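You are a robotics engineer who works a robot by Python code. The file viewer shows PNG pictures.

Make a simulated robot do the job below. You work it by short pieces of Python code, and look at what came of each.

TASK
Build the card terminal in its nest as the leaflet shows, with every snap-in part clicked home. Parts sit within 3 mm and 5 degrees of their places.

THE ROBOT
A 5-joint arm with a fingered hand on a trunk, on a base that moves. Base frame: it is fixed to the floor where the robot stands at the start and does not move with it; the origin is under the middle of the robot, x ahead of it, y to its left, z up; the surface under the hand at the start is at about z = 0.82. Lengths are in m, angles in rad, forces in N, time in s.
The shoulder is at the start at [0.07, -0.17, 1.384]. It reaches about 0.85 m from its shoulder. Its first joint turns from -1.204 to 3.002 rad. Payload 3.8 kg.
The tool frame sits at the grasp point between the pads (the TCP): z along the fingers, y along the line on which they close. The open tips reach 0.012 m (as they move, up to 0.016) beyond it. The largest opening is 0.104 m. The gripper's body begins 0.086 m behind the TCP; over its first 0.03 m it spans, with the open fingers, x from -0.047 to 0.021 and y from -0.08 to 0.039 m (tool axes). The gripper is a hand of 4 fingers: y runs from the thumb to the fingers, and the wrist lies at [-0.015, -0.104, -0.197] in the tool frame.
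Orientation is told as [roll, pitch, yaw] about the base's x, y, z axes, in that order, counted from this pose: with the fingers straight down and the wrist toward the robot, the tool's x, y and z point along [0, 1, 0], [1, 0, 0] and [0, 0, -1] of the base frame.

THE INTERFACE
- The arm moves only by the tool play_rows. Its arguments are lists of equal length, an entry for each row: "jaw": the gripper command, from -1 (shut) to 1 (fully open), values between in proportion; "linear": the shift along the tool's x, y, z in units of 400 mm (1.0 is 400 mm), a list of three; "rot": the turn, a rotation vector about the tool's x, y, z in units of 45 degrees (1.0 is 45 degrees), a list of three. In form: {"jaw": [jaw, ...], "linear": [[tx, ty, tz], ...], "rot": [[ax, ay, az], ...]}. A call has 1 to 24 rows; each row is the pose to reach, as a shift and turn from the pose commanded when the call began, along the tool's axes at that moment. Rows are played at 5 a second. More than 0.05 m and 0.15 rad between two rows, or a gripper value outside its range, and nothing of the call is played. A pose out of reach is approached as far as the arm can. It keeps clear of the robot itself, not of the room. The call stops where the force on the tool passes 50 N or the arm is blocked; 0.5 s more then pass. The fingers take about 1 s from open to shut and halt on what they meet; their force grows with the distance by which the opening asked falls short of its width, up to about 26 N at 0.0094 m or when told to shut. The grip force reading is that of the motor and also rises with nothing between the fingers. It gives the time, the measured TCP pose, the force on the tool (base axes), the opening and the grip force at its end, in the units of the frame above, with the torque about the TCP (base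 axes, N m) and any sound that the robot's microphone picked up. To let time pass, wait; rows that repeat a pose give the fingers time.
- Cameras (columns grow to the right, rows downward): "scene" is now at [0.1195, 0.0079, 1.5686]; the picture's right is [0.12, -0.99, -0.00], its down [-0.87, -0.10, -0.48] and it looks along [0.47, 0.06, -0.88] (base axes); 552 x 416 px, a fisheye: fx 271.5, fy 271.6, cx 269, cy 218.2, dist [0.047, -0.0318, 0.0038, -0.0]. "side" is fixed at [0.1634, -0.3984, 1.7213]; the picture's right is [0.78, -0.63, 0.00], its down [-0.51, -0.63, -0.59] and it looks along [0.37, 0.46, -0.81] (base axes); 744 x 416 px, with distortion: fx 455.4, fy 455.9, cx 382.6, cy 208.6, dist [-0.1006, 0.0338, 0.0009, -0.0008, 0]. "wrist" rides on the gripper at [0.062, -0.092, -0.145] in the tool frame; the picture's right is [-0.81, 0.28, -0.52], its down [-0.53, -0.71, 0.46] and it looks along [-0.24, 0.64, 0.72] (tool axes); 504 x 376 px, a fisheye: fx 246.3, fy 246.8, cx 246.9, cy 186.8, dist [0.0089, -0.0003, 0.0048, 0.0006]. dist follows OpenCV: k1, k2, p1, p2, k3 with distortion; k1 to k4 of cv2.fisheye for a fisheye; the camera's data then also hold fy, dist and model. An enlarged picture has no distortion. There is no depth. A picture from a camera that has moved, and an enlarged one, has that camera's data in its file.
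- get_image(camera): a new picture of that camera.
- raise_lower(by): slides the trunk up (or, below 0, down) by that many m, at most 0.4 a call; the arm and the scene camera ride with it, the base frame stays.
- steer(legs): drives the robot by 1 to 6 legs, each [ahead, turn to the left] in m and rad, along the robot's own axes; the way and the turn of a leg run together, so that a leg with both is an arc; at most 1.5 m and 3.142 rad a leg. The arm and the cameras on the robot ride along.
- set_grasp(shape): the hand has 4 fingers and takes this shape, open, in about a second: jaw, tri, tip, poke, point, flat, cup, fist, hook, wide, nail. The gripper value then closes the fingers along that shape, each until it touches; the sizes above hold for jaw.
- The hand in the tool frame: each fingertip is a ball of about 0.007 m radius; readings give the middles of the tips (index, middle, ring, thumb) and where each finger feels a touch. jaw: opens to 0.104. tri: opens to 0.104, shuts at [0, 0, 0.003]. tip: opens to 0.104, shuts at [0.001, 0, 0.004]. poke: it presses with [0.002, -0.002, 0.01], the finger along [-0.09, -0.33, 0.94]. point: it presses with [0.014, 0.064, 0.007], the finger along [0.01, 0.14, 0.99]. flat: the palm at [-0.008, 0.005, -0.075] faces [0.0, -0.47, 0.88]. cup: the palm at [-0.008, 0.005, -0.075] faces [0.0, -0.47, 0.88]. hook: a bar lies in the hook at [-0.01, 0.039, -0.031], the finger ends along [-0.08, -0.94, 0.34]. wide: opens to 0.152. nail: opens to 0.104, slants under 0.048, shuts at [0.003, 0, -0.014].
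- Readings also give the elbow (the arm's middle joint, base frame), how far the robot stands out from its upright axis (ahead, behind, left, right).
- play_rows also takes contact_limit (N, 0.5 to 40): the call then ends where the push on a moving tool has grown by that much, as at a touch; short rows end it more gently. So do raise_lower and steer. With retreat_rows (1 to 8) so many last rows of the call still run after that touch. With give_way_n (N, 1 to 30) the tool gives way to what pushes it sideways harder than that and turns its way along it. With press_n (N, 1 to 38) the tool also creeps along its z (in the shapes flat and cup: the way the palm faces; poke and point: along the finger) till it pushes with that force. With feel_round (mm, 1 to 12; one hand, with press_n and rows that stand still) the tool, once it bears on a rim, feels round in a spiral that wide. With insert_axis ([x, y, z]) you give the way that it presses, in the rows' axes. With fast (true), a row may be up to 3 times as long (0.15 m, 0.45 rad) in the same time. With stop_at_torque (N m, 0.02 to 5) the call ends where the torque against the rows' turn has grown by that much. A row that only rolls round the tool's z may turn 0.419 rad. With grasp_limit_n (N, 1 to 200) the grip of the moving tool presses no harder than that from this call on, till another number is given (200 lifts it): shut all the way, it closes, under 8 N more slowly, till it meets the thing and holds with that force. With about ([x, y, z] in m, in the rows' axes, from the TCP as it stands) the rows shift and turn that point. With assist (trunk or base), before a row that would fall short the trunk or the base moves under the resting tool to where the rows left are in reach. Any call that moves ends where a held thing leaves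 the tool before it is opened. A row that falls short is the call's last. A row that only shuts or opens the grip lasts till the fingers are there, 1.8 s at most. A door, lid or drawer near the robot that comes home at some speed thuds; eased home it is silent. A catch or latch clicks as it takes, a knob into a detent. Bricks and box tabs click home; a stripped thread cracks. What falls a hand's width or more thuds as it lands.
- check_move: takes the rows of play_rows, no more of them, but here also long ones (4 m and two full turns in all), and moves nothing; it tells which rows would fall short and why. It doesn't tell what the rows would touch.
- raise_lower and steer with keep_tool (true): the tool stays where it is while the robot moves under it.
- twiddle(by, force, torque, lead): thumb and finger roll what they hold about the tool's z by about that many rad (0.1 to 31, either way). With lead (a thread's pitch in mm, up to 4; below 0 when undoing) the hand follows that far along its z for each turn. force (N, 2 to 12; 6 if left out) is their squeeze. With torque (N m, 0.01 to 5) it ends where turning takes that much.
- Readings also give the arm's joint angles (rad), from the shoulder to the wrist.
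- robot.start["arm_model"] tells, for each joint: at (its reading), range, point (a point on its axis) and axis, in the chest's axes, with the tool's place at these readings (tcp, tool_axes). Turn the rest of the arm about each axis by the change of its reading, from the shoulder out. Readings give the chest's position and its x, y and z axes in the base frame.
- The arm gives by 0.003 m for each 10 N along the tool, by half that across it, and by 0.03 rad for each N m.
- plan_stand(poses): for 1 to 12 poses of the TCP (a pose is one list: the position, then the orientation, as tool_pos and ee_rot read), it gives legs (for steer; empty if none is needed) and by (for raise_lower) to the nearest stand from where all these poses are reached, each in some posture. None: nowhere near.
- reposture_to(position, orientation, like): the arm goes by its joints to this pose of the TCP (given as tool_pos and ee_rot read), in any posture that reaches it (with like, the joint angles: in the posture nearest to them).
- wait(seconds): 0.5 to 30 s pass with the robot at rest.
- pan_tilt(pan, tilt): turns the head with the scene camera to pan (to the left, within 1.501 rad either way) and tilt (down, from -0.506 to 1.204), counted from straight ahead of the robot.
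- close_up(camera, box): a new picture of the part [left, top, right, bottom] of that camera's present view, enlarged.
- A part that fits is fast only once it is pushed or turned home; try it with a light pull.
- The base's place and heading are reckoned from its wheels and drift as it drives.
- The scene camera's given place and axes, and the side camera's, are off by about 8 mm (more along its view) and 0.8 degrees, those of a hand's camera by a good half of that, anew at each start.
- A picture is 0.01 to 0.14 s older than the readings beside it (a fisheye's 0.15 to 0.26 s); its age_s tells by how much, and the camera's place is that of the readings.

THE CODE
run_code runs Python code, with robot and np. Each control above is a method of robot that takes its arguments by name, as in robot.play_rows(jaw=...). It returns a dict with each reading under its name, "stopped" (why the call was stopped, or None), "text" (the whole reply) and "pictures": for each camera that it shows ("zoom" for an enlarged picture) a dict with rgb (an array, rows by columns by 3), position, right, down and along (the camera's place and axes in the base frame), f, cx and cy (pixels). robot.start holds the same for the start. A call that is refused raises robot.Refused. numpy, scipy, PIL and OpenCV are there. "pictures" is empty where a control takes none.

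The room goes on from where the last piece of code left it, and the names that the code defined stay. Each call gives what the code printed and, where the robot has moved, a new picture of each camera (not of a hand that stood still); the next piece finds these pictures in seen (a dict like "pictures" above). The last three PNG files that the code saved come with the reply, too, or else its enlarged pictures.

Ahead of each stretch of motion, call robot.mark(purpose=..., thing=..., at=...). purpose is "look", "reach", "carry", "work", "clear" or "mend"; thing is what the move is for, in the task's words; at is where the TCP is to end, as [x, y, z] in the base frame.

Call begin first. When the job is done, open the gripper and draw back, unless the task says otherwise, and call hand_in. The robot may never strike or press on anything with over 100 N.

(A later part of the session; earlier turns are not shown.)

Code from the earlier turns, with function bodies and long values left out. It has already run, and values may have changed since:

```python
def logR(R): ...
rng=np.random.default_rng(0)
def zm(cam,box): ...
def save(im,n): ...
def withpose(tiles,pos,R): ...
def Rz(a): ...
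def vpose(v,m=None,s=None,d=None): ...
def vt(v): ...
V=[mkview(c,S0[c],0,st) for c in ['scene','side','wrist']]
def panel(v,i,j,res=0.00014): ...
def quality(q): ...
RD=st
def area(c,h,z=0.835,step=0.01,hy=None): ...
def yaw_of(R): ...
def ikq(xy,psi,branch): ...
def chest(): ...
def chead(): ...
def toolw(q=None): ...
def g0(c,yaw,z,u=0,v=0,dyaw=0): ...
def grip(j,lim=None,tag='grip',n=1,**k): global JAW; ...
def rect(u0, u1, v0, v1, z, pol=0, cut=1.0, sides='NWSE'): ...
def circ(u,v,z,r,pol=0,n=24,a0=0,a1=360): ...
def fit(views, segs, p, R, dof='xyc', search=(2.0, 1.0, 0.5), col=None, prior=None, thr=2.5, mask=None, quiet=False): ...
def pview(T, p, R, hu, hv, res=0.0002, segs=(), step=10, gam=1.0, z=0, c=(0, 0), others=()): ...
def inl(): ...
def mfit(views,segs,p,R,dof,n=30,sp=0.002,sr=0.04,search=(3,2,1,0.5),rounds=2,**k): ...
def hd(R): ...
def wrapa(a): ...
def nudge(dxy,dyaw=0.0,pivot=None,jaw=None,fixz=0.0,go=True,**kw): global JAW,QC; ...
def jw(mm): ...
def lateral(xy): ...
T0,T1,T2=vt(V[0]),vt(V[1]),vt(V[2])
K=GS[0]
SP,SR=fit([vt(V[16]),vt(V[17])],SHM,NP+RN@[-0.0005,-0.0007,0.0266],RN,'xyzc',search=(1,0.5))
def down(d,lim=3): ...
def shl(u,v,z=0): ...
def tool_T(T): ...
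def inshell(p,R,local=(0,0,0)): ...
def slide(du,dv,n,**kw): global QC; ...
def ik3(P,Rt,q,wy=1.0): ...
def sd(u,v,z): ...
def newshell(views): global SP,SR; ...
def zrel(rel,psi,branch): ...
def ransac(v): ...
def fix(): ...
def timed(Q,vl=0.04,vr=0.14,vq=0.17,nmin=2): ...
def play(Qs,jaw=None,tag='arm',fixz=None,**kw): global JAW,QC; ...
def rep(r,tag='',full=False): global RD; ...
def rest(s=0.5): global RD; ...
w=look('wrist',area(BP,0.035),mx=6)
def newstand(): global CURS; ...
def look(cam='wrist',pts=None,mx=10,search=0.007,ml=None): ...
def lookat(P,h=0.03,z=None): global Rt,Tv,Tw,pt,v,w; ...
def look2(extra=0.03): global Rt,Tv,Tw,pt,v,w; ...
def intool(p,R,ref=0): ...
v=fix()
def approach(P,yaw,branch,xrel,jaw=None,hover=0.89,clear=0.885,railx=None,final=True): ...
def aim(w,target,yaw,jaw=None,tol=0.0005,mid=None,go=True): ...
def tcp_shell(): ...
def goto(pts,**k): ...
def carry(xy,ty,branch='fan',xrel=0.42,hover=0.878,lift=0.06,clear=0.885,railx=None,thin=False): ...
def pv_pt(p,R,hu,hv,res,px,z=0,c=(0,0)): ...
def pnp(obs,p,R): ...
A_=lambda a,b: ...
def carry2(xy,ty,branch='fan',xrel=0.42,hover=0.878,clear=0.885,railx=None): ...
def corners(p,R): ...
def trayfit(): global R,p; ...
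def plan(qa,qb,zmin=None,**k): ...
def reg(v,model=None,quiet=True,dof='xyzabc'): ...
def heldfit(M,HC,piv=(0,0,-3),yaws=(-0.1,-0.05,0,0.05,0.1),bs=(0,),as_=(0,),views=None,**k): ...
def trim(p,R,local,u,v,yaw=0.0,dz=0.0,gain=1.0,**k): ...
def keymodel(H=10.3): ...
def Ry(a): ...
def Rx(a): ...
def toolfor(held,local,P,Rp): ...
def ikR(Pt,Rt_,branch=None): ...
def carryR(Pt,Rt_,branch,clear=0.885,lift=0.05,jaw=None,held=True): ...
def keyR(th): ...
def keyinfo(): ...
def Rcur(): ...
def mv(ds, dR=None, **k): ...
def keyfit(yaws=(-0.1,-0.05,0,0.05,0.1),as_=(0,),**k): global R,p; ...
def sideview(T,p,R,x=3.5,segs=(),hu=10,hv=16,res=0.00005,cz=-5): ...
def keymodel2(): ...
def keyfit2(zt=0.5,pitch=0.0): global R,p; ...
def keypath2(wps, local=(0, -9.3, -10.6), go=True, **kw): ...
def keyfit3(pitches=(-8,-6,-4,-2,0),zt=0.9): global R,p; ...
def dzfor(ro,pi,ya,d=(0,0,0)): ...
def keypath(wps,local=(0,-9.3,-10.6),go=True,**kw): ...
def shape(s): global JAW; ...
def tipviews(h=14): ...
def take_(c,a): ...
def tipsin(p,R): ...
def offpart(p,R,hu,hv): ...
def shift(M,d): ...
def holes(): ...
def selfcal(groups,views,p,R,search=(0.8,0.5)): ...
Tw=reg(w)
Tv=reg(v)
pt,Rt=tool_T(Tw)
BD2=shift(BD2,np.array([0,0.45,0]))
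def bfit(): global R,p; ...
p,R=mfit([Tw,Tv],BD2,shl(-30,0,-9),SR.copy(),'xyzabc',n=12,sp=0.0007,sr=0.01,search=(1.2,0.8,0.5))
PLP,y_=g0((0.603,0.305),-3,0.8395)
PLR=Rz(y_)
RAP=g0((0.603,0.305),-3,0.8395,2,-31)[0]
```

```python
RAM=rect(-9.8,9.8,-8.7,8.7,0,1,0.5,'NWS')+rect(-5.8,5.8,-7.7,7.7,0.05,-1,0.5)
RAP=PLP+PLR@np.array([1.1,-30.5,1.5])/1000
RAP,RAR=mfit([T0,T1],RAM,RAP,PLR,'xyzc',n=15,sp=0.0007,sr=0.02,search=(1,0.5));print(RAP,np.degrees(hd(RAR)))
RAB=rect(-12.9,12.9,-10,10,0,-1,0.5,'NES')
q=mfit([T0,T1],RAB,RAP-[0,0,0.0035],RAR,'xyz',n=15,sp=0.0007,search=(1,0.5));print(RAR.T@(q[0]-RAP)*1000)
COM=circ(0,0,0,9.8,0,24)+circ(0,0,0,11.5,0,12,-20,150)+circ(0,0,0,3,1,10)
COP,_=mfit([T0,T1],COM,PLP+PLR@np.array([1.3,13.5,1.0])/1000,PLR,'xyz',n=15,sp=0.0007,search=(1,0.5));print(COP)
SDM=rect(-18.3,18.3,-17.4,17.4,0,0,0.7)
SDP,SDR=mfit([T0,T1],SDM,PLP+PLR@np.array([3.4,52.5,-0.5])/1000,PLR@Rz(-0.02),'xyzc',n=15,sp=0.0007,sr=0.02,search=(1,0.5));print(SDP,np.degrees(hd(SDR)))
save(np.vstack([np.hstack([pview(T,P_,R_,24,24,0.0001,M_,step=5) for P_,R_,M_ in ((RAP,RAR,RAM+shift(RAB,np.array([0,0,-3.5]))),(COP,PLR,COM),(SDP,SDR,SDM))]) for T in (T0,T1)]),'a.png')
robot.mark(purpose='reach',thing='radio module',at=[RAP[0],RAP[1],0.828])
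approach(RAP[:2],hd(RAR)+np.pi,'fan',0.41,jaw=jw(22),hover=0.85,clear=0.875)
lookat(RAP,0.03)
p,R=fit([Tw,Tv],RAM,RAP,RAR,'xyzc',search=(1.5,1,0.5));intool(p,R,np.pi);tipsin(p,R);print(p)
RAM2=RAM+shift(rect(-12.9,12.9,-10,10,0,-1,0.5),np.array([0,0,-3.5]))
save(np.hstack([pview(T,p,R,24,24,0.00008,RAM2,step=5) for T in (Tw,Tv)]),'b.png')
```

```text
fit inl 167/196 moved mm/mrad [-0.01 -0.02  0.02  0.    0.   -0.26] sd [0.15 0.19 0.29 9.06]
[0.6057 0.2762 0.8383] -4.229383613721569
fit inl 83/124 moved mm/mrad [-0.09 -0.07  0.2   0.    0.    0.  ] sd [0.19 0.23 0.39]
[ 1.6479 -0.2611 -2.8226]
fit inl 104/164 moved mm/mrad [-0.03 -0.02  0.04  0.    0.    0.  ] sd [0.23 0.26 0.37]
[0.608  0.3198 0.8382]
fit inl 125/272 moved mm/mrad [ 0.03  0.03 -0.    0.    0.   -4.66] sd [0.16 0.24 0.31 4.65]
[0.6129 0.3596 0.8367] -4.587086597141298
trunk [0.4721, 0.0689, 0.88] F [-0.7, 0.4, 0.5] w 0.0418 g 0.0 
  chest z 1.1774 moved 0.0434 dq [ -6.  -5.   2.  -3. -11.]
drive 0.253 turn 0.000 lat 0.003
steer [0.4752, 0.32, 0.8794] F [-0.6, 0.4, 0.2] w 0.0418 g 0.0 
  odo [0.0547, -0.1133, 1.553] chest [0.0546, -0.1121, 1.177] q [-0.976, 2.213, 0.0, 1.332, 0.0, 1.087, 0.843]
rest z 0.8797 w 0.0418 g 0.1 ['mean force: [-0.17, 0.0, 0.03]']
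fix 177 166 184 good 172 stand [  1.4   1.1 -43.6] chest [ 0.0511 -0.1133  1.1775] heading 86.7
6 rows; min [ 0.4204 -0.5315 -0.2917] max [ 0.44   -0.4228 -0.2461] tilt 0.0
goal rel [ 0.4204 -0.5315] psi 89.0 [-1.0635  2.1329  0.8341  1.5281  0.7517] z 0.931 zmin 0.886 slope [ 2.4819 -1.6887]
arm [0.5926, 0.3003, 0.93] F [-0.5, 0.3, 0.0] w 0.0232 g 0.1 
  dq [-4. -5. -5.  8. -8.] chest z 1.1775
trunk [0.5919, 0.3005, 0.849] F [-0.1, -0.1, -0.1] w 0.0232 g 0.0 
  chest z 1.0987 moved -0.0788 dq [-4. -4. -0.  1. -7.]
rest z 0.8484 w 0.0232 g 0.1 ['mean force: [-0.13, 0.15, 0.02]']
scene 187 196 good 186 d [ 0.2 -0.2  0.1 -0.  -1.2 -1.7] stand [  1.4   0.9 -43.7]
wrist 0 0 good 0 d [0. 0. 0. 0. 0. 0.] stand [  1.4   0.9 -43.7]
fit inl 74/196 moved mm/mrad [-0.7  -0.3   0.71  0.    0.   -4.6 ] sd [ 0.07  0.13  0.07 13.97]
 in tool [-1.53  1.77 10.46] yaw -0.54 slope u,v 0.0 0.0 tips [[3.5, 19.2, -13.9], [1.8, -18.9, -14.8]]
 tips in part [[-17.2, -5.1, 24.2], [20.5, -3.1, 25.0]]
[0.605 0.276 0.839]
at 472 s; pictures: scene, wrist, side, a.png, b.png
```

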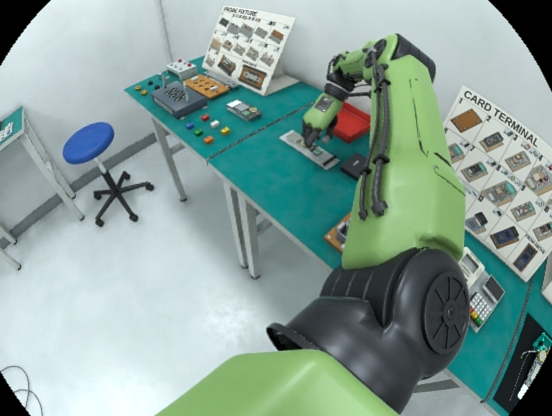

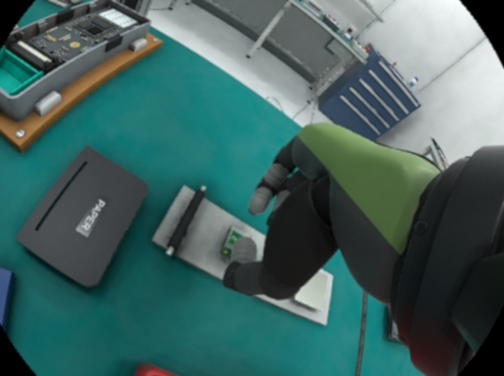

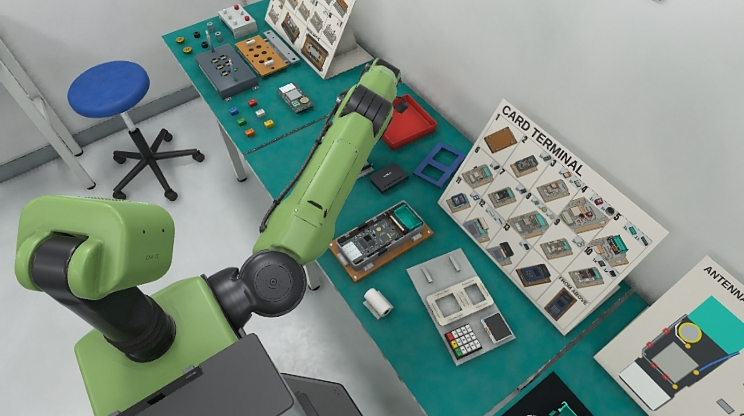

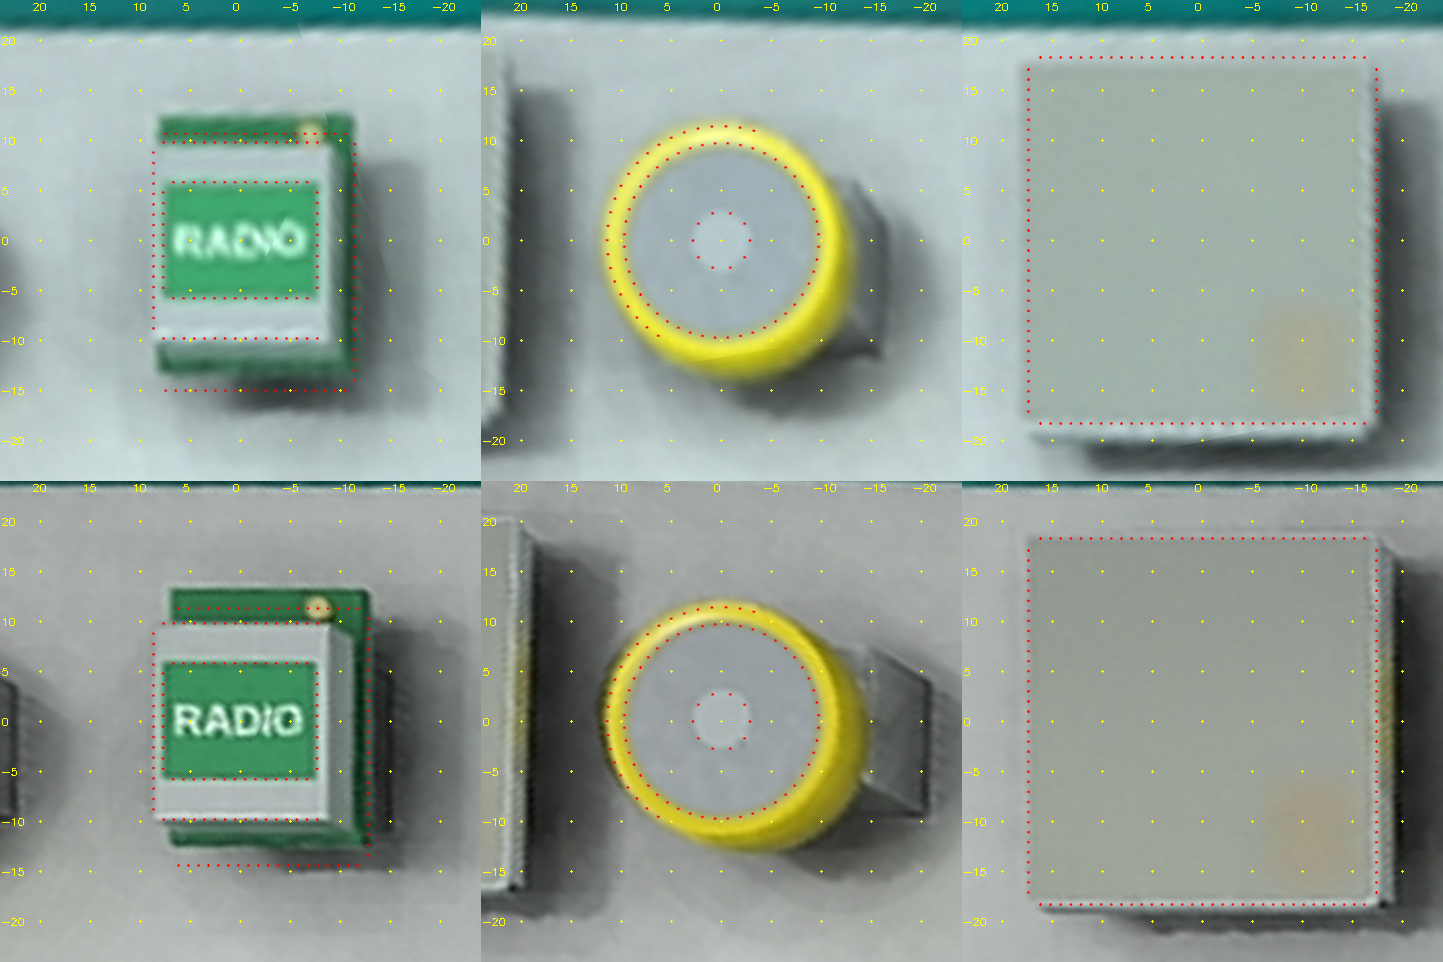

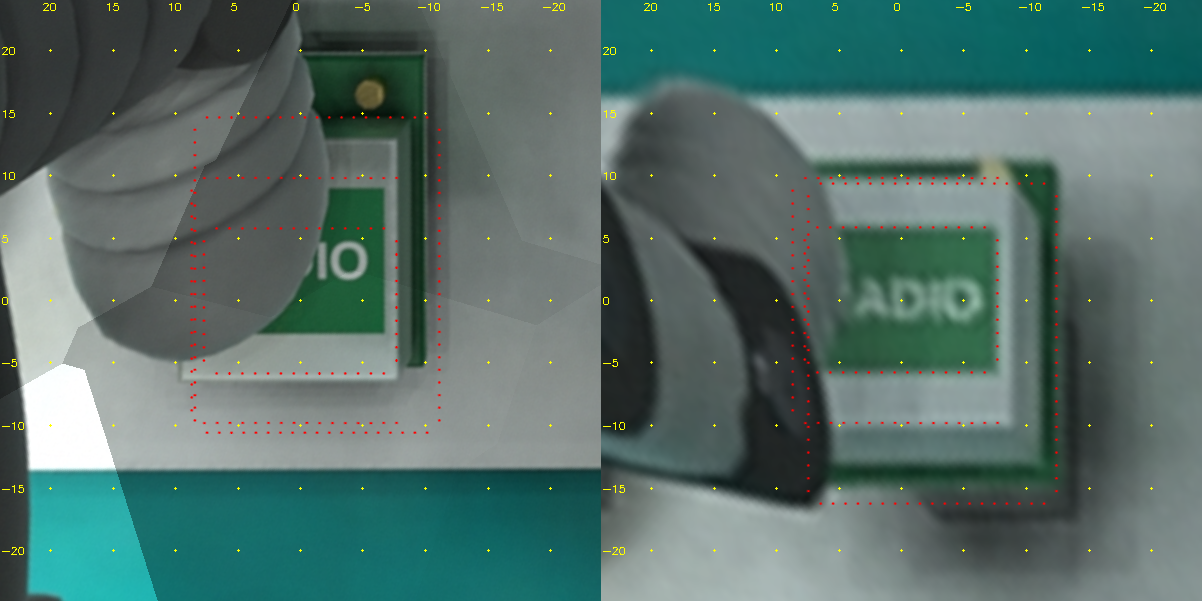

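```python
vs_=look('scene',np.vstack([area(PLP,0.03,hy=0.1,z=0.83),area(np.array([0.64,0.168,0.84]),0.05,z=0.84)]),mx=4,ml=5);Ts=vt(vs_)
PLM=rect(-25.8,25.8,-86,86,0,1,1.5)
PTP,PTR=mfit([T0,T1,Ts],PLM,PLP+PLR@np.array([3,0,-10.5])/1000,PLR@Rz(-0.02),'xyzc',n=15,sp=0.001,sr=0.01,search=(2,1,0.5));print(PTP,np.degrees(hd(PTR)))
save(np.vstack([pview(T,PTP,PTR,32,95,0.00015,PLM) for T in (T0,T1,Ts)]),'a.png')
LDP,y_=g0((0.636,0.168),90,0.840,0.2,0.4,-1.5);LDR=Rz(y_)
save(np.hstack([pview(T,LDP,LDR,40,50,0.00018,gam=0.6) for T in (T0,T1,Ts)]),'b.png')
```

```text
scene 149 196 good 185 d [ 0.2 -0.1  0.1 -0.  -1.1 -1.6] stand [  1.4   0.9 -43.7]
fit inl 596/1302 moved mm/mrad [-0.   -0.    0.    0.    0.   -0.02] sd [0.06 0.07 0.09 0.49]
[0.6087 0.306  0.8254] -4.304607719746454
at 472 s; pictures: a.png, b.png
```

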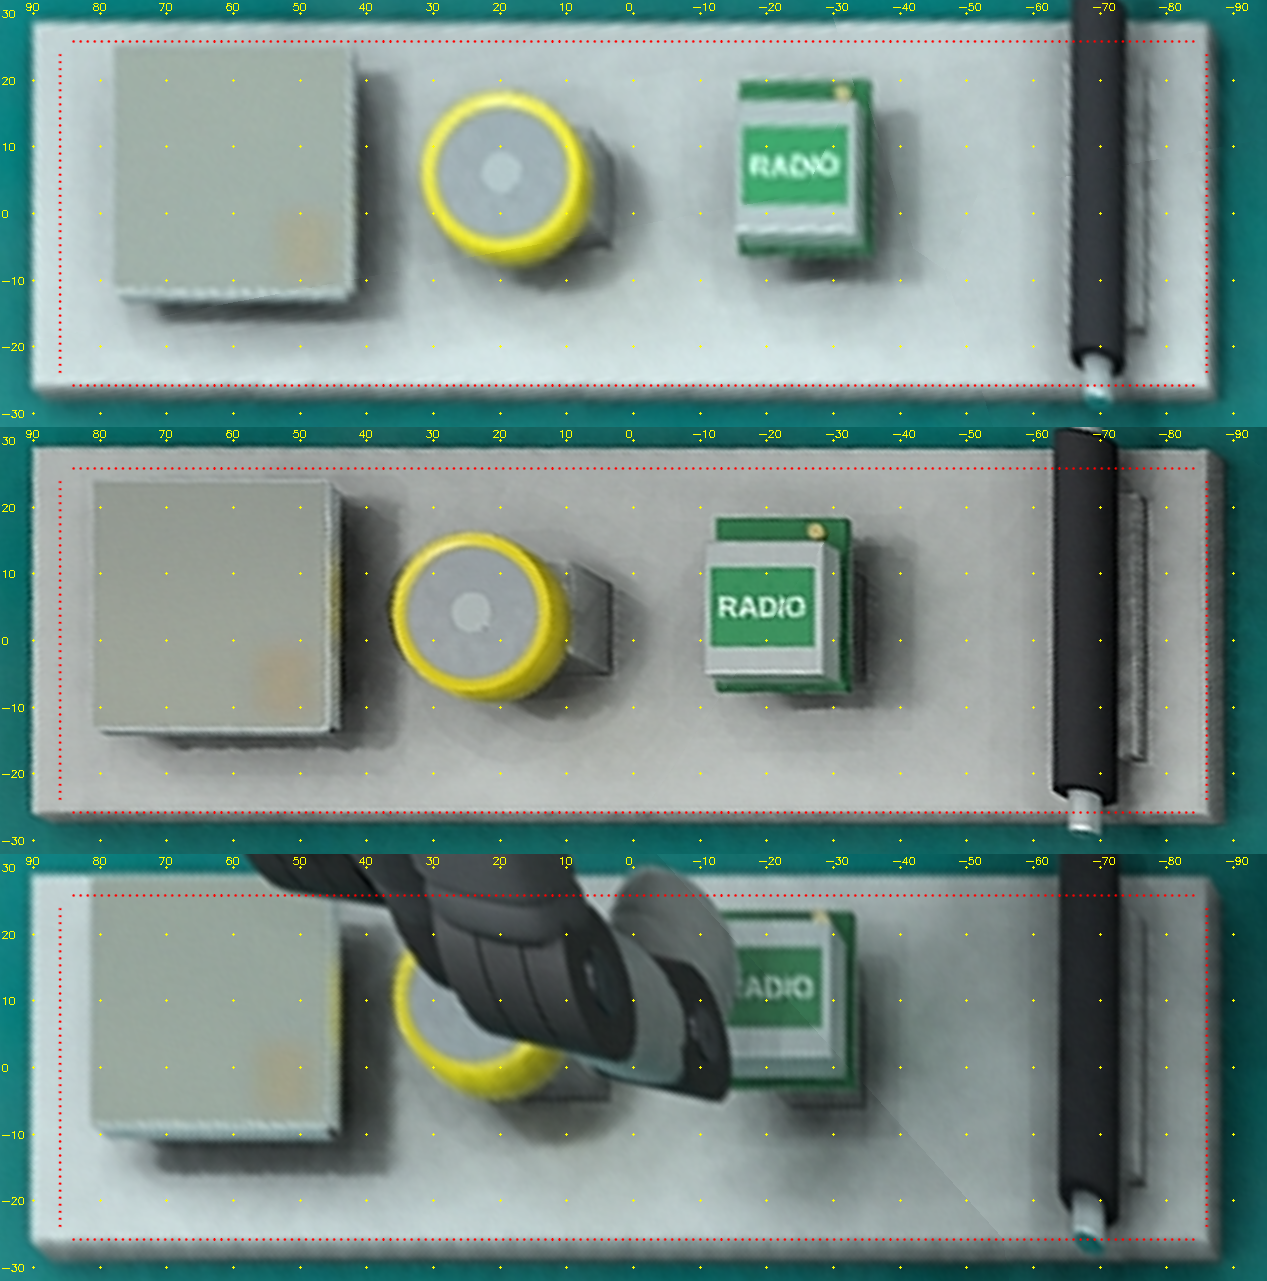

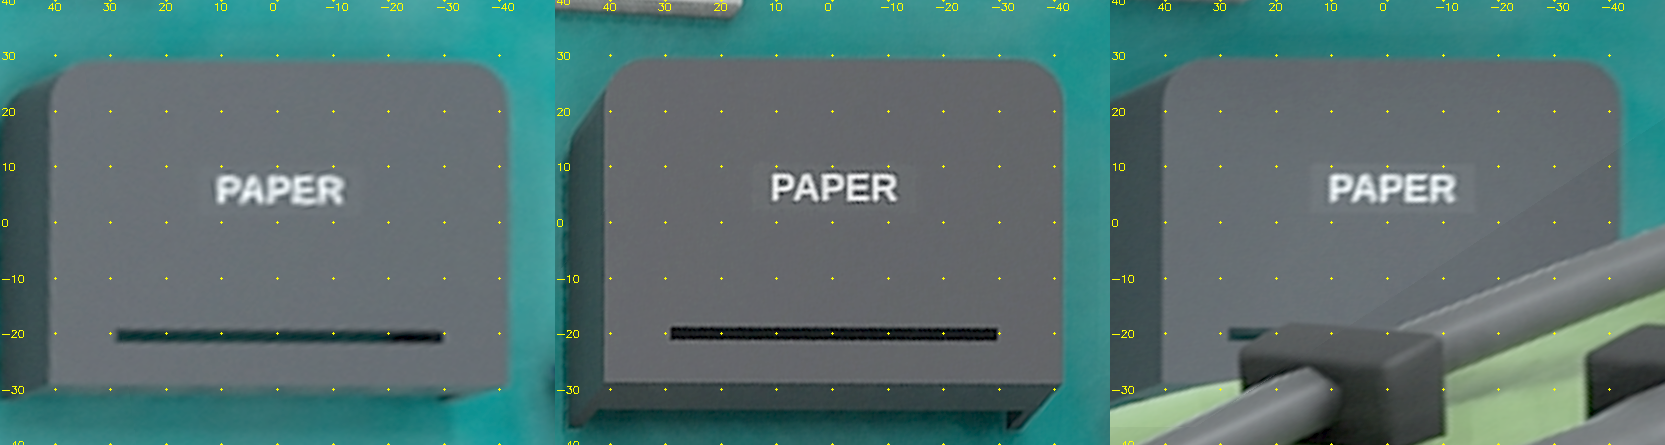

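```python
PLM=rect(-27.25,27.25,-88.05,88.05,0,1,1.5)
PTP,PTR=fit([T0,T1,Ts],PLM,PTP+PTR@np.array([1.45,2.05,0])/1000,PTR,'xyzc',search=(1,0.5));print(PTP,np.degrees(hd(PTR)))
LDM=[A_((29.15,-32,0),(29.15,32,0)),A_((-29.15,40,0),(-29.15,-40,0)),A_((20,41.15,0),(-28,41.15,0)),A_((-28,-41.15,0),(20,-41.15,0))]+rect(-21.2,-18.9,-29.3,29.3,0,-1,0.3)
LDP,LDR=fit([T0,T1,Ts],LDM,LDP,LDR,'xyzc',search=(1,0.5));print(LDP,np.degrees(hd(LDR)))
def into(M,p,R,p0,R0_): return [(R0_.T@(p+R@(a*K/1000)-p0)/K*1000,R0_.T@(p+R@(b*K/1000)-p0)/K*1000,c) for a,b,c in M]
PREG=PLM+into(LDM,LDP,LDR,PTP,PTR)
def regto(v,M,P0,R0_,n=14,sp=0.0015):
    T=vt(v);best=(-1,);pr=dict(x=0.003,y=0.003,z=0.0015,a=0.0008,b=0.0008,c=0.003)
    for i in range(n):
        try: q=fit([T],M,P0+rng.normal(size=3)*sp*(i>0),R0_,'xyzabc',search=(2.5,1.2,0.8,0.5),prior=pr,quiet=True)
        except Exception as e: continue
        if inl()>best[0]: best=(inl(),)+q
    p,R=best[1:];D=R0_@R.T;pc,Rc=vpose(v);print(' regto',v['cam'],'inl',best[0],'shift',np.round(R0_.T@(p-P0)*1000,2),np.round(logR(R0_.T@R)*1000,1))
    return withpose(v['tiles'],P0+D@(pc-p),D@Rc)
def lookplate(P):
    global w,v,Tw,Tv,pt,Rt
    a=area(P,0.025,z=P[2]);v=look('scene',a,mx=2,ml=5);Tv=vt(v)
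    w=look('wrist',np.vstack([a,area(PTP,0.035,hy=0.09,z=0.826,step=0.015),area(LDP,0.045,hy=0.035,z=0.838,step=0.015)]),mx=12,ml=1);Tw=regto(w,PREG,PTP,PTR);pt,Rt=tool_T(Tw)
lookplate(RAP)
RAM2=RAM+rect(-9.8,9.8,-8.7,8.7,0,1,0.5,'E')+rect(-10.9,14.7,-10.1,9.9,-3.0,-1,0.5,'NE')
p,R=mfit([Tw,Tv],RAM2,RAP,RAR,'xyzc',n=8,sp=0.0005,sr=0.01,search=(1,0.5));intool(p,R,np.pi);tipsin(p,R);print(p)
save(np.hstack([pview(T,p,R,24,24,0.00008,RAM2,step=5) for T in (Tw,Tv)]),'b.png')
save(pview(Tw,PTP,PTR,70,170,0.00025,PREG,c=(15,-60),step=0),'a.png')
```

```text
fit inl 1126/1344 moved mm/mrad [-0.01  0.02  0.05  0.    0.   -0.26] sd [0.05 0.06 0.07 0.36]
[0.6103 0.308  0.8254] -4.319409832393386
fit inl 645/1074 moved mm/mrad [-0.42  0.43  1.1   0.    0.   -2.88] sd [0.05 0.08 0.1  1.06]
[0.6397 0.1686 0.8387] 88.45612117334868
scene 150 196 good 186 d [ 0.2 -0.1  0.1 -0.  -1.1 -1.6] stand [  1.4   0.9 -43.7]
wrist 5 5 good 4 d [ 1.5 -0.5 -0.2 -0.1 -1.2  0.5] stand [  1.    0.7 -43.3]
 regto wrist inl 593 shift [-0.13 -0.22  0.43] [0.  0.1 4.5]
fit inl 165/318 moved mm/mrad [-0.   -0.   -0.    0.    0.    0.05] sd [0.06 0.06 0.07 7.57]
 in tool [-2.72 -1.19 11.25] yaw -0.55 slope u,v 0.0 0.0 tips [[3.5, 19.2, -13.9], [1.8, -18.9, -14.8]]
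 tips in part [[-20.1, -6.3, 25.0], [17.6, -4.3, 25.8]]
[0.606  0.2765 0.8379]
at 472 s; pictures: b.png, a.png
```

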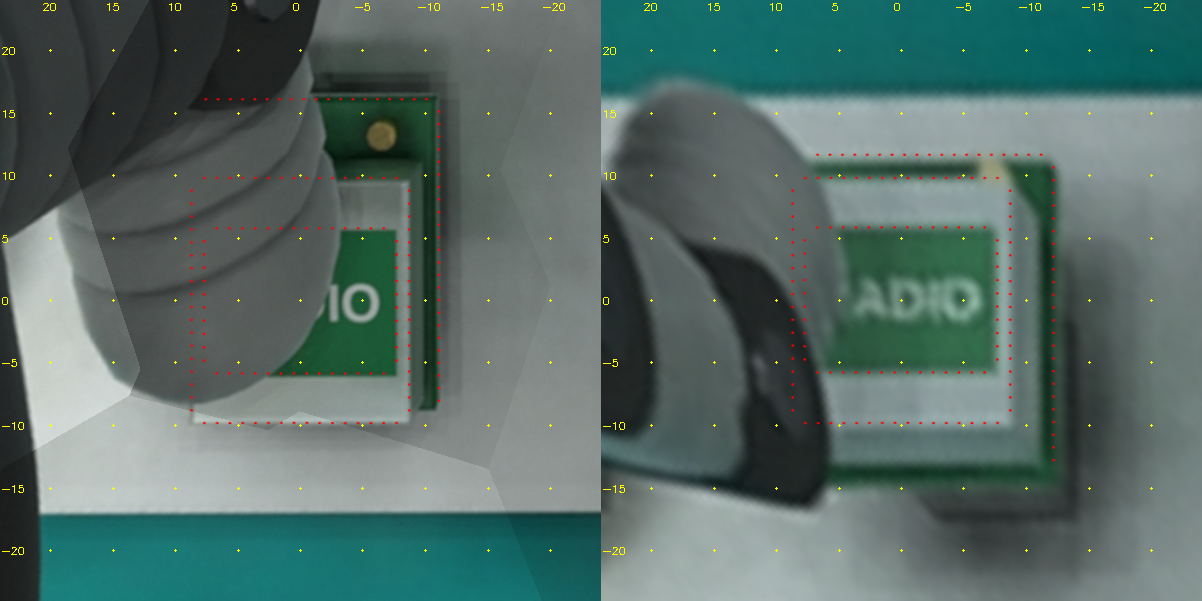

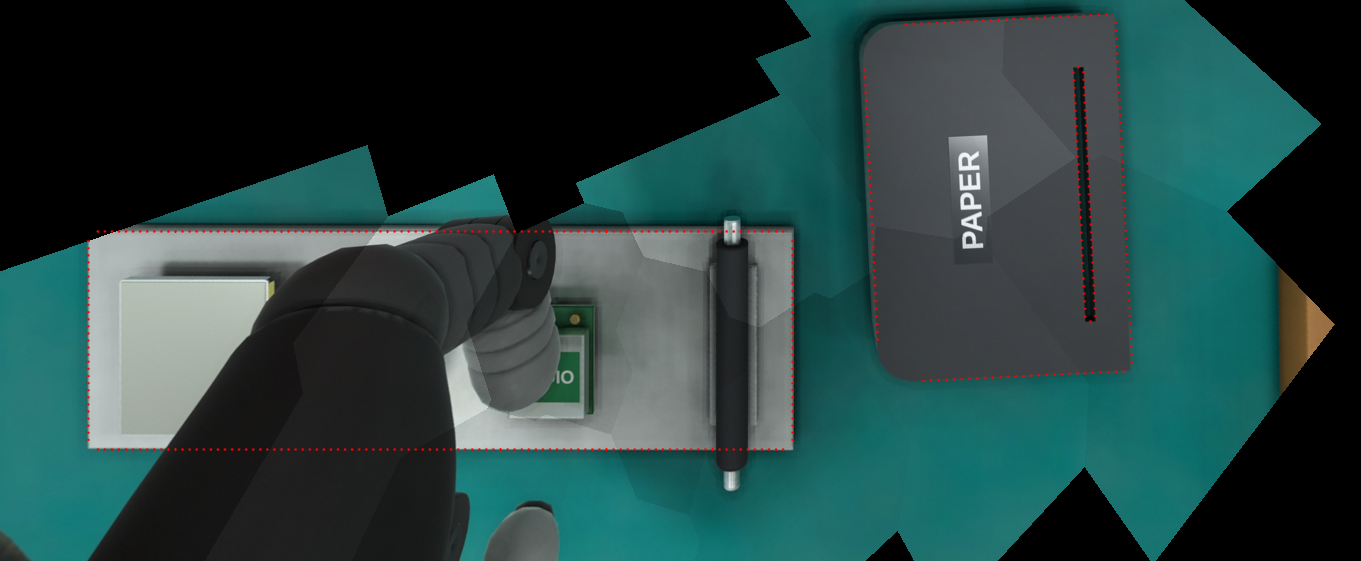

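```python
def aimT(target,yaw,mid,jaw=None):
    M=pt+Rt@(np.array(mid)/1000);dy=0.0 if yaw is None else wrapa(yaw-yaw_of(Rt))
    return M[2]+nudge(np.array(target[:2])-M[:2],dy,pivot=(M,pt),jaw=jaw)
RAP,RAR=p.copy(),R.copy()
z=aimT(p,hd(R)+np.pi,(1.8,0,-7.2),jaw=jw(19))
down(z-(p[2]-0.0023),1.5);rest()
lookplate(RAP)
p,R=mfit([Tw,Tv],RAM2,RAP,RAR,'xyzc',n=8,sp=0.0005,sr=0.01,search=(1,0.5));intool(p,R,np.pi);tipsin(p,R);print((p-RAP)*1000)
save(np.hstack([pview(T,p,R,28,24,0.00008,RAM2,step=5) for T in (Tw,Tv)]),'b.png')
```

```text
nudge [1.5 4.4] yaw -0.55 dz 13.25
nudge [0.5944, 0.3055, 0.8605] F [0.0, 0.7, 0.1] w 0.0201 g 0.0 
  dq [-7. -5.  1. -3. -9.]
trunk [0.5954, 0.3047, 0.8295] F [0.1, -0.2, -0.2] w 0.019 g 0.1 | stopped: contact
  chest z 1.066 moved -0.0327 dq [-7. -5. -3.  3. -9.]
rest z 0.8296 w 0.019 g 0.0 ['mean force: [-0.43, -0.08, -0.42]']
scene 202 210 good 191 d [ 0.7  0.2 -0.1 -0.  -1.1 -1.5] stand [  1.2   0.7 -43.5]
wrist 5 6 good 4 d [ 1.4 -0.3 -2.  -0.5 -0.7 -0.2] stand [  0.9  -0.3 -42.3]
 regto wrist inl 485 shift [-0.24 -0.08  0.2 ] [-0.4  0.1  3.6]
fit inl 154/318 moved mm/mrad [-0.   -0.01 -0.    0.    0.   -1.04] sd [0.07 0.07 0.08 8.61]
 in tool [ 1.15  0.74 -7.87] yaw 0.82 slope u,v 0.0 0.0 tips [[3.3, 17.4, -13.7], [2.6, -16.8, -14.8]]
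 tips in part [[-16.5, -1.9, 5.8], [17.4, -1.7, 6.8]]
[ 0.1021  0.2152 -0.2692]
at 476 s; pictures: scene, wrist, side, b.png
```

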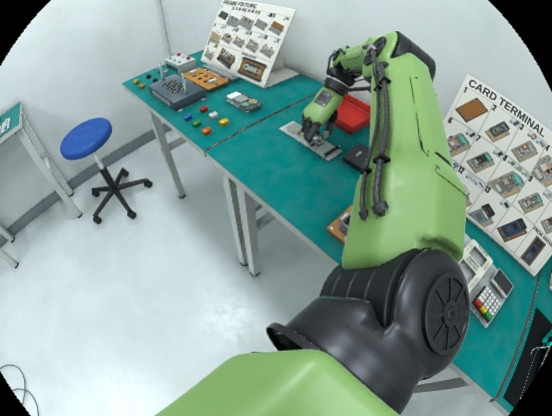

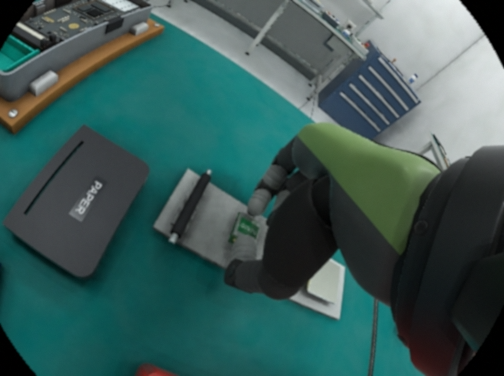

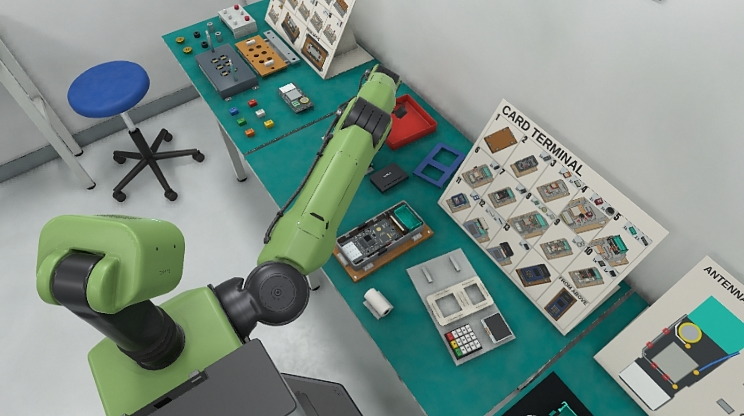

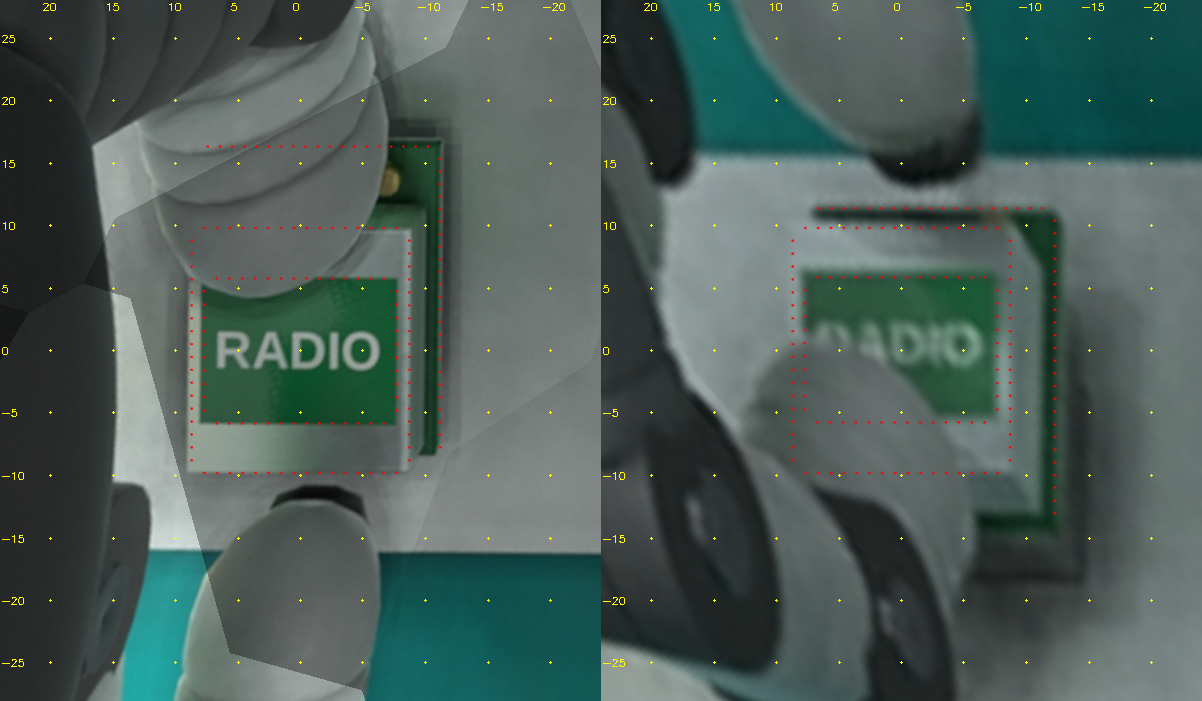

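```python
mv([(-0.3,1.2,-1.4)]);rest()
lookplate(RAP)
p,R=mfit([Tw,Tv],RAM2,RAP,RAR,'xyzc',n=8,sp=0.0005,sr=0.01,search=(1,0.5));intool(p,R,np.pi);tipsin(p,R)
e=Rt.T@(p-pt)*1000
if -10.3<e[2]<-8.6:
    grip(-1,6);rest();lookplate(RAP)
    p,R=mfit([Tw,Tv],RAM2,p,R,'xyzabc',n=15,sp=0.0007,sr=0.05,search=(1.5,1,0.5));intool(p,R,np.pi);tipsin(p,R)
save(np.hstack([pview(T,p,R,28,24,0.00008,RAM2,step=5) for T in (Tw,Tv)]),'b.png')
```

```text
tilt max 0.1 1 rows
path [0.5947, 0.3056, 0.8279] F [0.7, 0.7, 1.1] w 0.0195 g 0.0 | touch: [[0.0031, 0.012, -0.0086], -, -, [-0.0002, -0.0108, -0.0079]]
  dq [  8.   2. -14.  23.   7.] chest z 1.0582
rest z 0.8274 w 0.02 g 0.0 ['mean force: [-0.5, 0.08, 1.97]', 'touch: [[0.0017, 0.0124, -0.0095], -, -, [-0.0007, -0.0111, -0.009]]']
scene 198 206 good 192 d [ 0.7 -0.   0.  -0.  -1.1 -1.5] stand [  1.4   0.5 -43.1]
wrist 8 7 good 6 d [ 1.  -0.2 -0.4 -0.5 -0.3  0.5] stand [  1.    0.  -42.5]
 regto wrist inl 538 shift [-0.11 -0.09  0.19] [-0.7  0.2  3.2]
fit inl 104/318 moved mm/mrad [-0.01  0.    0.01  0.    0.   -0.36] sd [0.09 0.07 0.1  8.76]
 in tool [ 1.83  1.11 -9.92] yaw -3.89 slope u,v 0.0 0.0 tips [[3.2, 16.6, -14.2], [2.7, -18.0, -15.4]]
 tips in part [[-15.2, -2.4, 4.2], [19.0, 0.4, 5.4]]
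grip [0.5952, 0.3056, 0.828] F [1.0, -0.3, 2.4] w 0.019 g 0.1 | mean force: [0.16, 0.01, 2.88] | touch: [[0.0028, 0.0118, -0.009], -, -, [0.0, -0.0092, -0.008]]
  tips [[2.6, 17.7, -12.9], [-8.8, -4.4, -47.3], [-25.0, -7.6, -56.0], [2.5, -15.7, -15.1]]
rest z 0.8276 w 0.0178 g 4.6 ['mean force: [-0.16, -0.11, 2.31]', 'touch: [[0.0001, 0.0107, -0.0098], -, -, [-0.0005, -0.0084, -0.0081]]']
scene 199 206 good 192 d [ 1.2 -0.1  0.1 -0.  -1.1 -1.6] stand [  1.1   0.  -43.1]
wrist 6 6 good 5 d [ 0.5  0.2 -0.6  0.  -0.4 -0.1] stand [  0.8  -0.3 -42.7]
 regto wrist inl 559 shift [-0.1  -0.13  0.25] [-0.6  0.1  3.3]
fit inl 161/318 moved mm/mrad [-0.03  0.07 -0.07 -6.03 -4.46  1.33] sd [ 0.08  0.06  0.09 11.31  8.6   6.97]
 in tool [ 1.98  0.74 -9.85] yaw -0.99 slope u,v -4.8 0.6 tips [[2.9, 17.0, -14.0], [3.1, -14.1, -15.7]]
 tips in part [[-16.4, -1.2, 2.8], [14.2, -0.8, 7.0]]
at 479 s; pictures: scene, wrist, side, b.png
```

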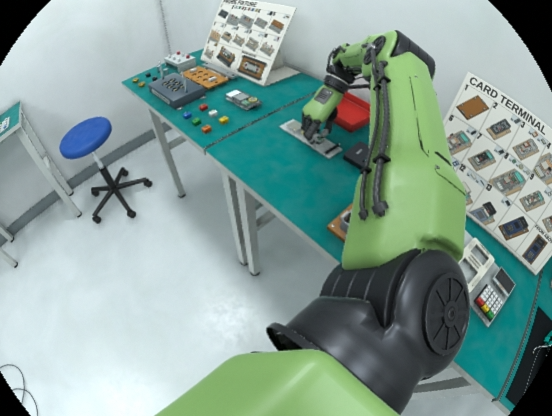

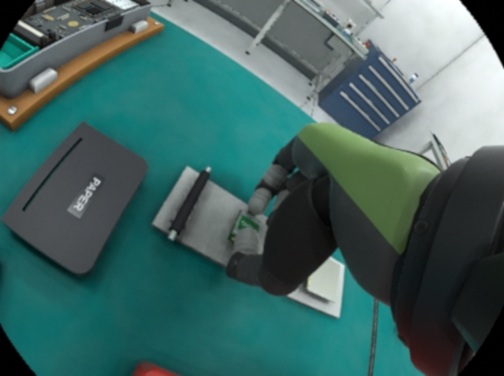

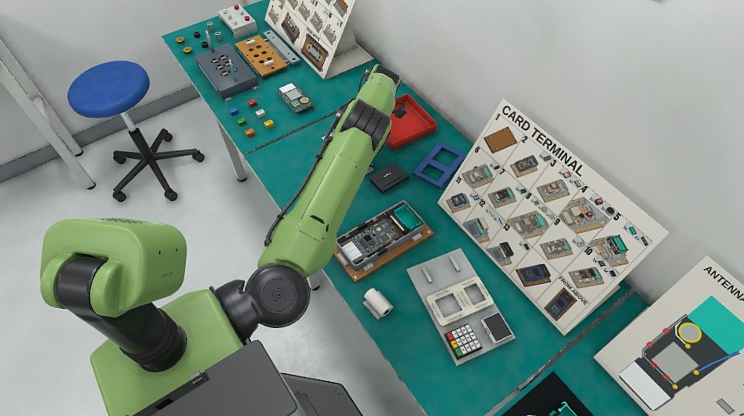

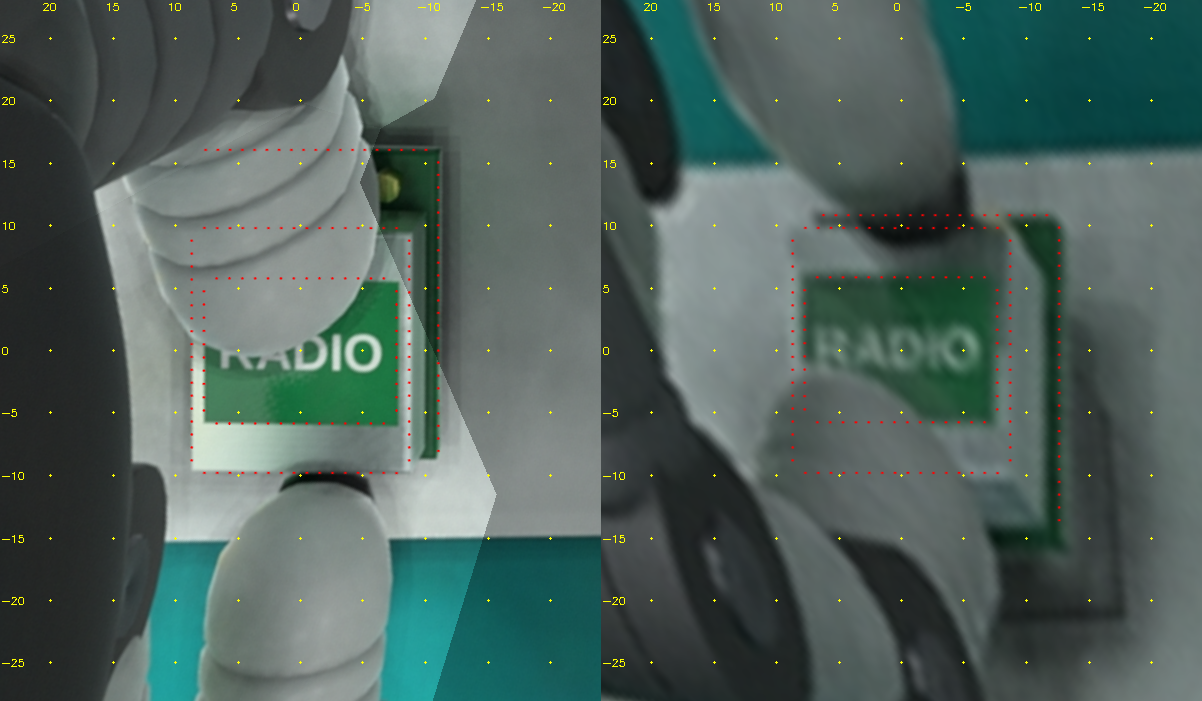

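```python
rest(0.6);lookplate(RAP)
p,R=mfit([Tw,Tv],RAM2,p,R,'xyzabc',n=15,sp=0.0007,sr=0.05,search=(1.5,1,0.5));intool(p,R,np.pi);tipsin(p,R);print((p-RAP)*1000)
def touchin(p,R): print(' touches in part',[None if t is None else np.round((pt+Rt@np.array(t)-p)@R/K*1000,1).tolist() for t in RD['touch']])
touchin(p,R)
save(np.hstack([pview(T,p,R,28,24,0.00008,RAM2,step=5) for T in (Tw,Tv)]),'b.png')
save(zm('wrist',[205,185,289,269])['rgb'],'a.png')
```

```text
rest z 0.8273 w 0.0117 g 5.7 ['mean force: [-0.15, -0.25, 0.73]', 'touch: [[-0.0009, 0.0062, -0.009], -, -, [-0.0014, -0.0046, -0.0088]]']
scene 198 207 good 194 d [ 1.  -0.1  0.1 -0.  -1.1 -1.6] stand [  1.2   0.2 -43.2]
wrist 4 4 good 3 d [ 0.9 -0.2 -1.3  0.1 -0.2  0.1] stand [  0.9  -0.  -41.4]
 regto wrist inl 508 shift [-0.15 -0.05  0.25] [-1.1 -0.   3.4]
fit inl 97/318 moved mm/mrad [-0.    0.02  0.    0.98  1.02 -1.56] sd [ 0.13  0.09  0.15 18.34 14.43 10.36]
 in tool [  2.68   0.02 -12.12] yaw 2.18 slope u,v -10.4 3.3 tips [[3.5, 11.7, -15.0], [2.3, -10.5, -16.9]]
 tips in part [[-11.9, -0.3, 0.7], [9.4, 0.4, 6.5]]
[1.2404 0.0138 2.0623]
 touches in part [[-5.3, 3.5, -4.3], None, None, [5.2, 3.7, -2.6]]
at 480 s; pictures: scene, wrist, side, b.png, a.png
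```

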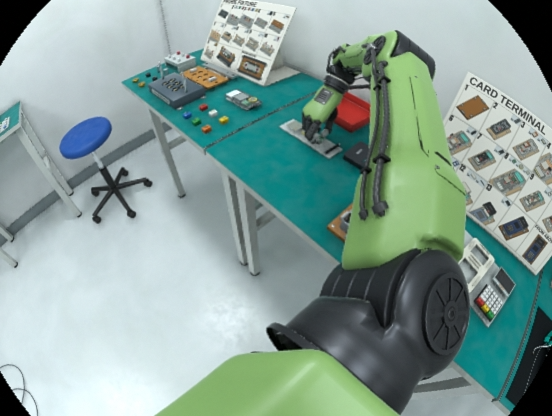

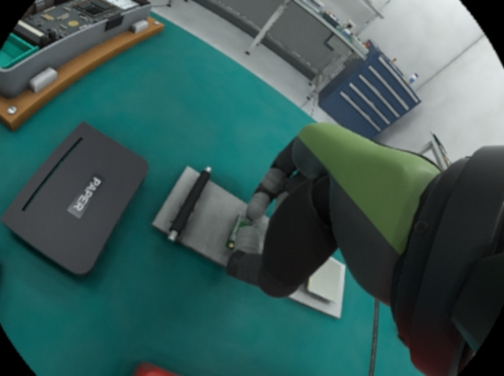

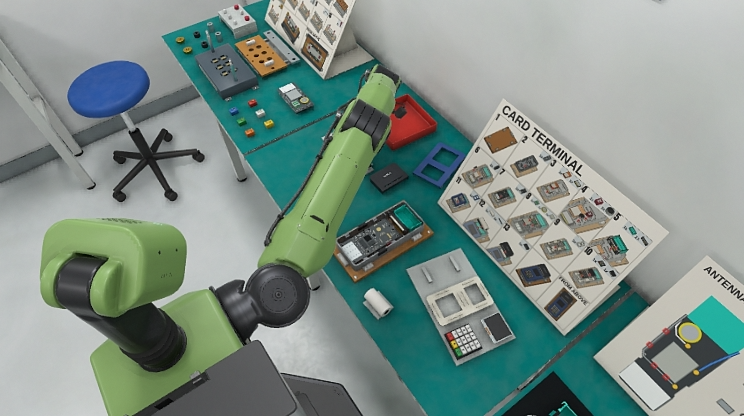

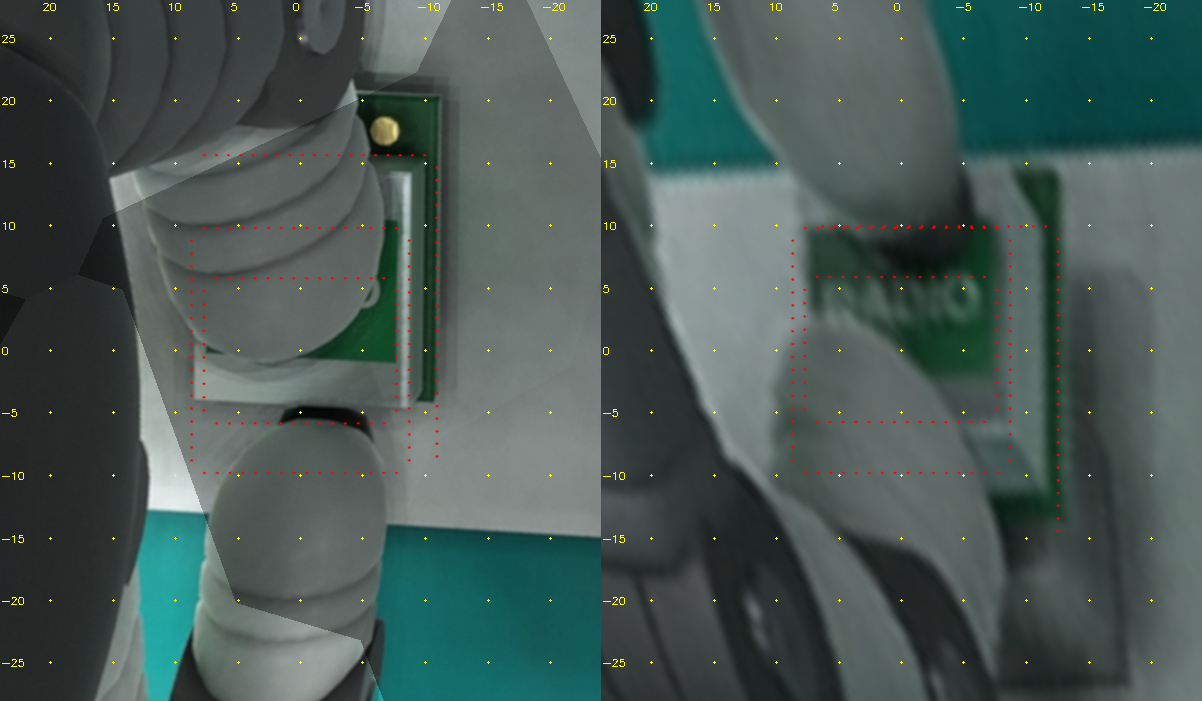

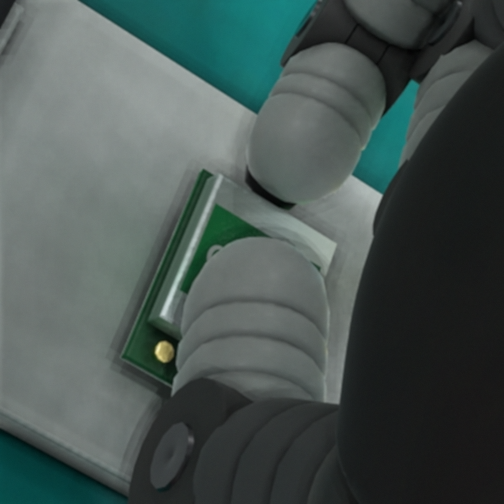

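```python
robot.mark(purpose='mend',thing='radio module',at=(toolw()[0]+[0,0,0.005]).tolist())
mv([(0,0,3),(0,0,6)],jaw=[jw(13),jw(30)]);rest()
lookplate(RAP)
p,R=mfit([Tw,Tv],RAM2,RAP+RAR@[0.005,0,0],RAR,'xyzabc',n=30,sp=0.0015,sr=0.05,search=(2,1,0.5));intool(p,R,np.pi);tipsin(p,R);print((p-RAP)*1000)
save(np.hstack([pview(T,p,R,28,24,0.00008,RAM2,step=5) for T in (Tw,Tv)]),'b.png')
save(zm('wrist',[205,185,289,269])['rgb'],'a.png')
```

```text
tilt max 0.3 2 rows
path [0.5958, 0.3078, 0.8345] F [0.8, -0.1, 0.7] w 0.0302 g 0.0 
  dq [  7.   4. -16.  21.   6.] chest z 1.0582
rest z 0.8344 w 0.0302 g 0.0 ['mean force: [0.24, 0.17, -0.33]']
scene 194 200 good 184 d [ 0.7 -0.2  0.1 -0.  -1.2 -1.7] stand [  1.2   0.3 -43.3]
wrist 6 6 good 4 d [ 0.6  0.  -0.4  0.  -0.3  0.1] stand [  0.9   0.1 -42.7]
 regto wrist inl 587 shift [-0.1  -0.   -0.03] [-0.   0.2  3.1]
fit inl 77/318 moved mm/mrad [ 0.   -0.01 -0.    0.14  0.21 -0.07] sd [ 0.11  0.13  0.08 18.35 12.75 13.28]
 in tool [ 5.81 -4.82 -2.24] yaw -0.21 slope u,v 2.8 0.1 tips [[1.7, 22.3, -13.7], [1.4, -23.5, -15.1]]
 tips in part [[-26.3, 4.0, 12.8], [19.2, 4.5, 11.7]]
[ 5.9925 -2.3791 -0.5607]
at 481 s; pictures: scene, wrist, side, b.png, a.png
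```

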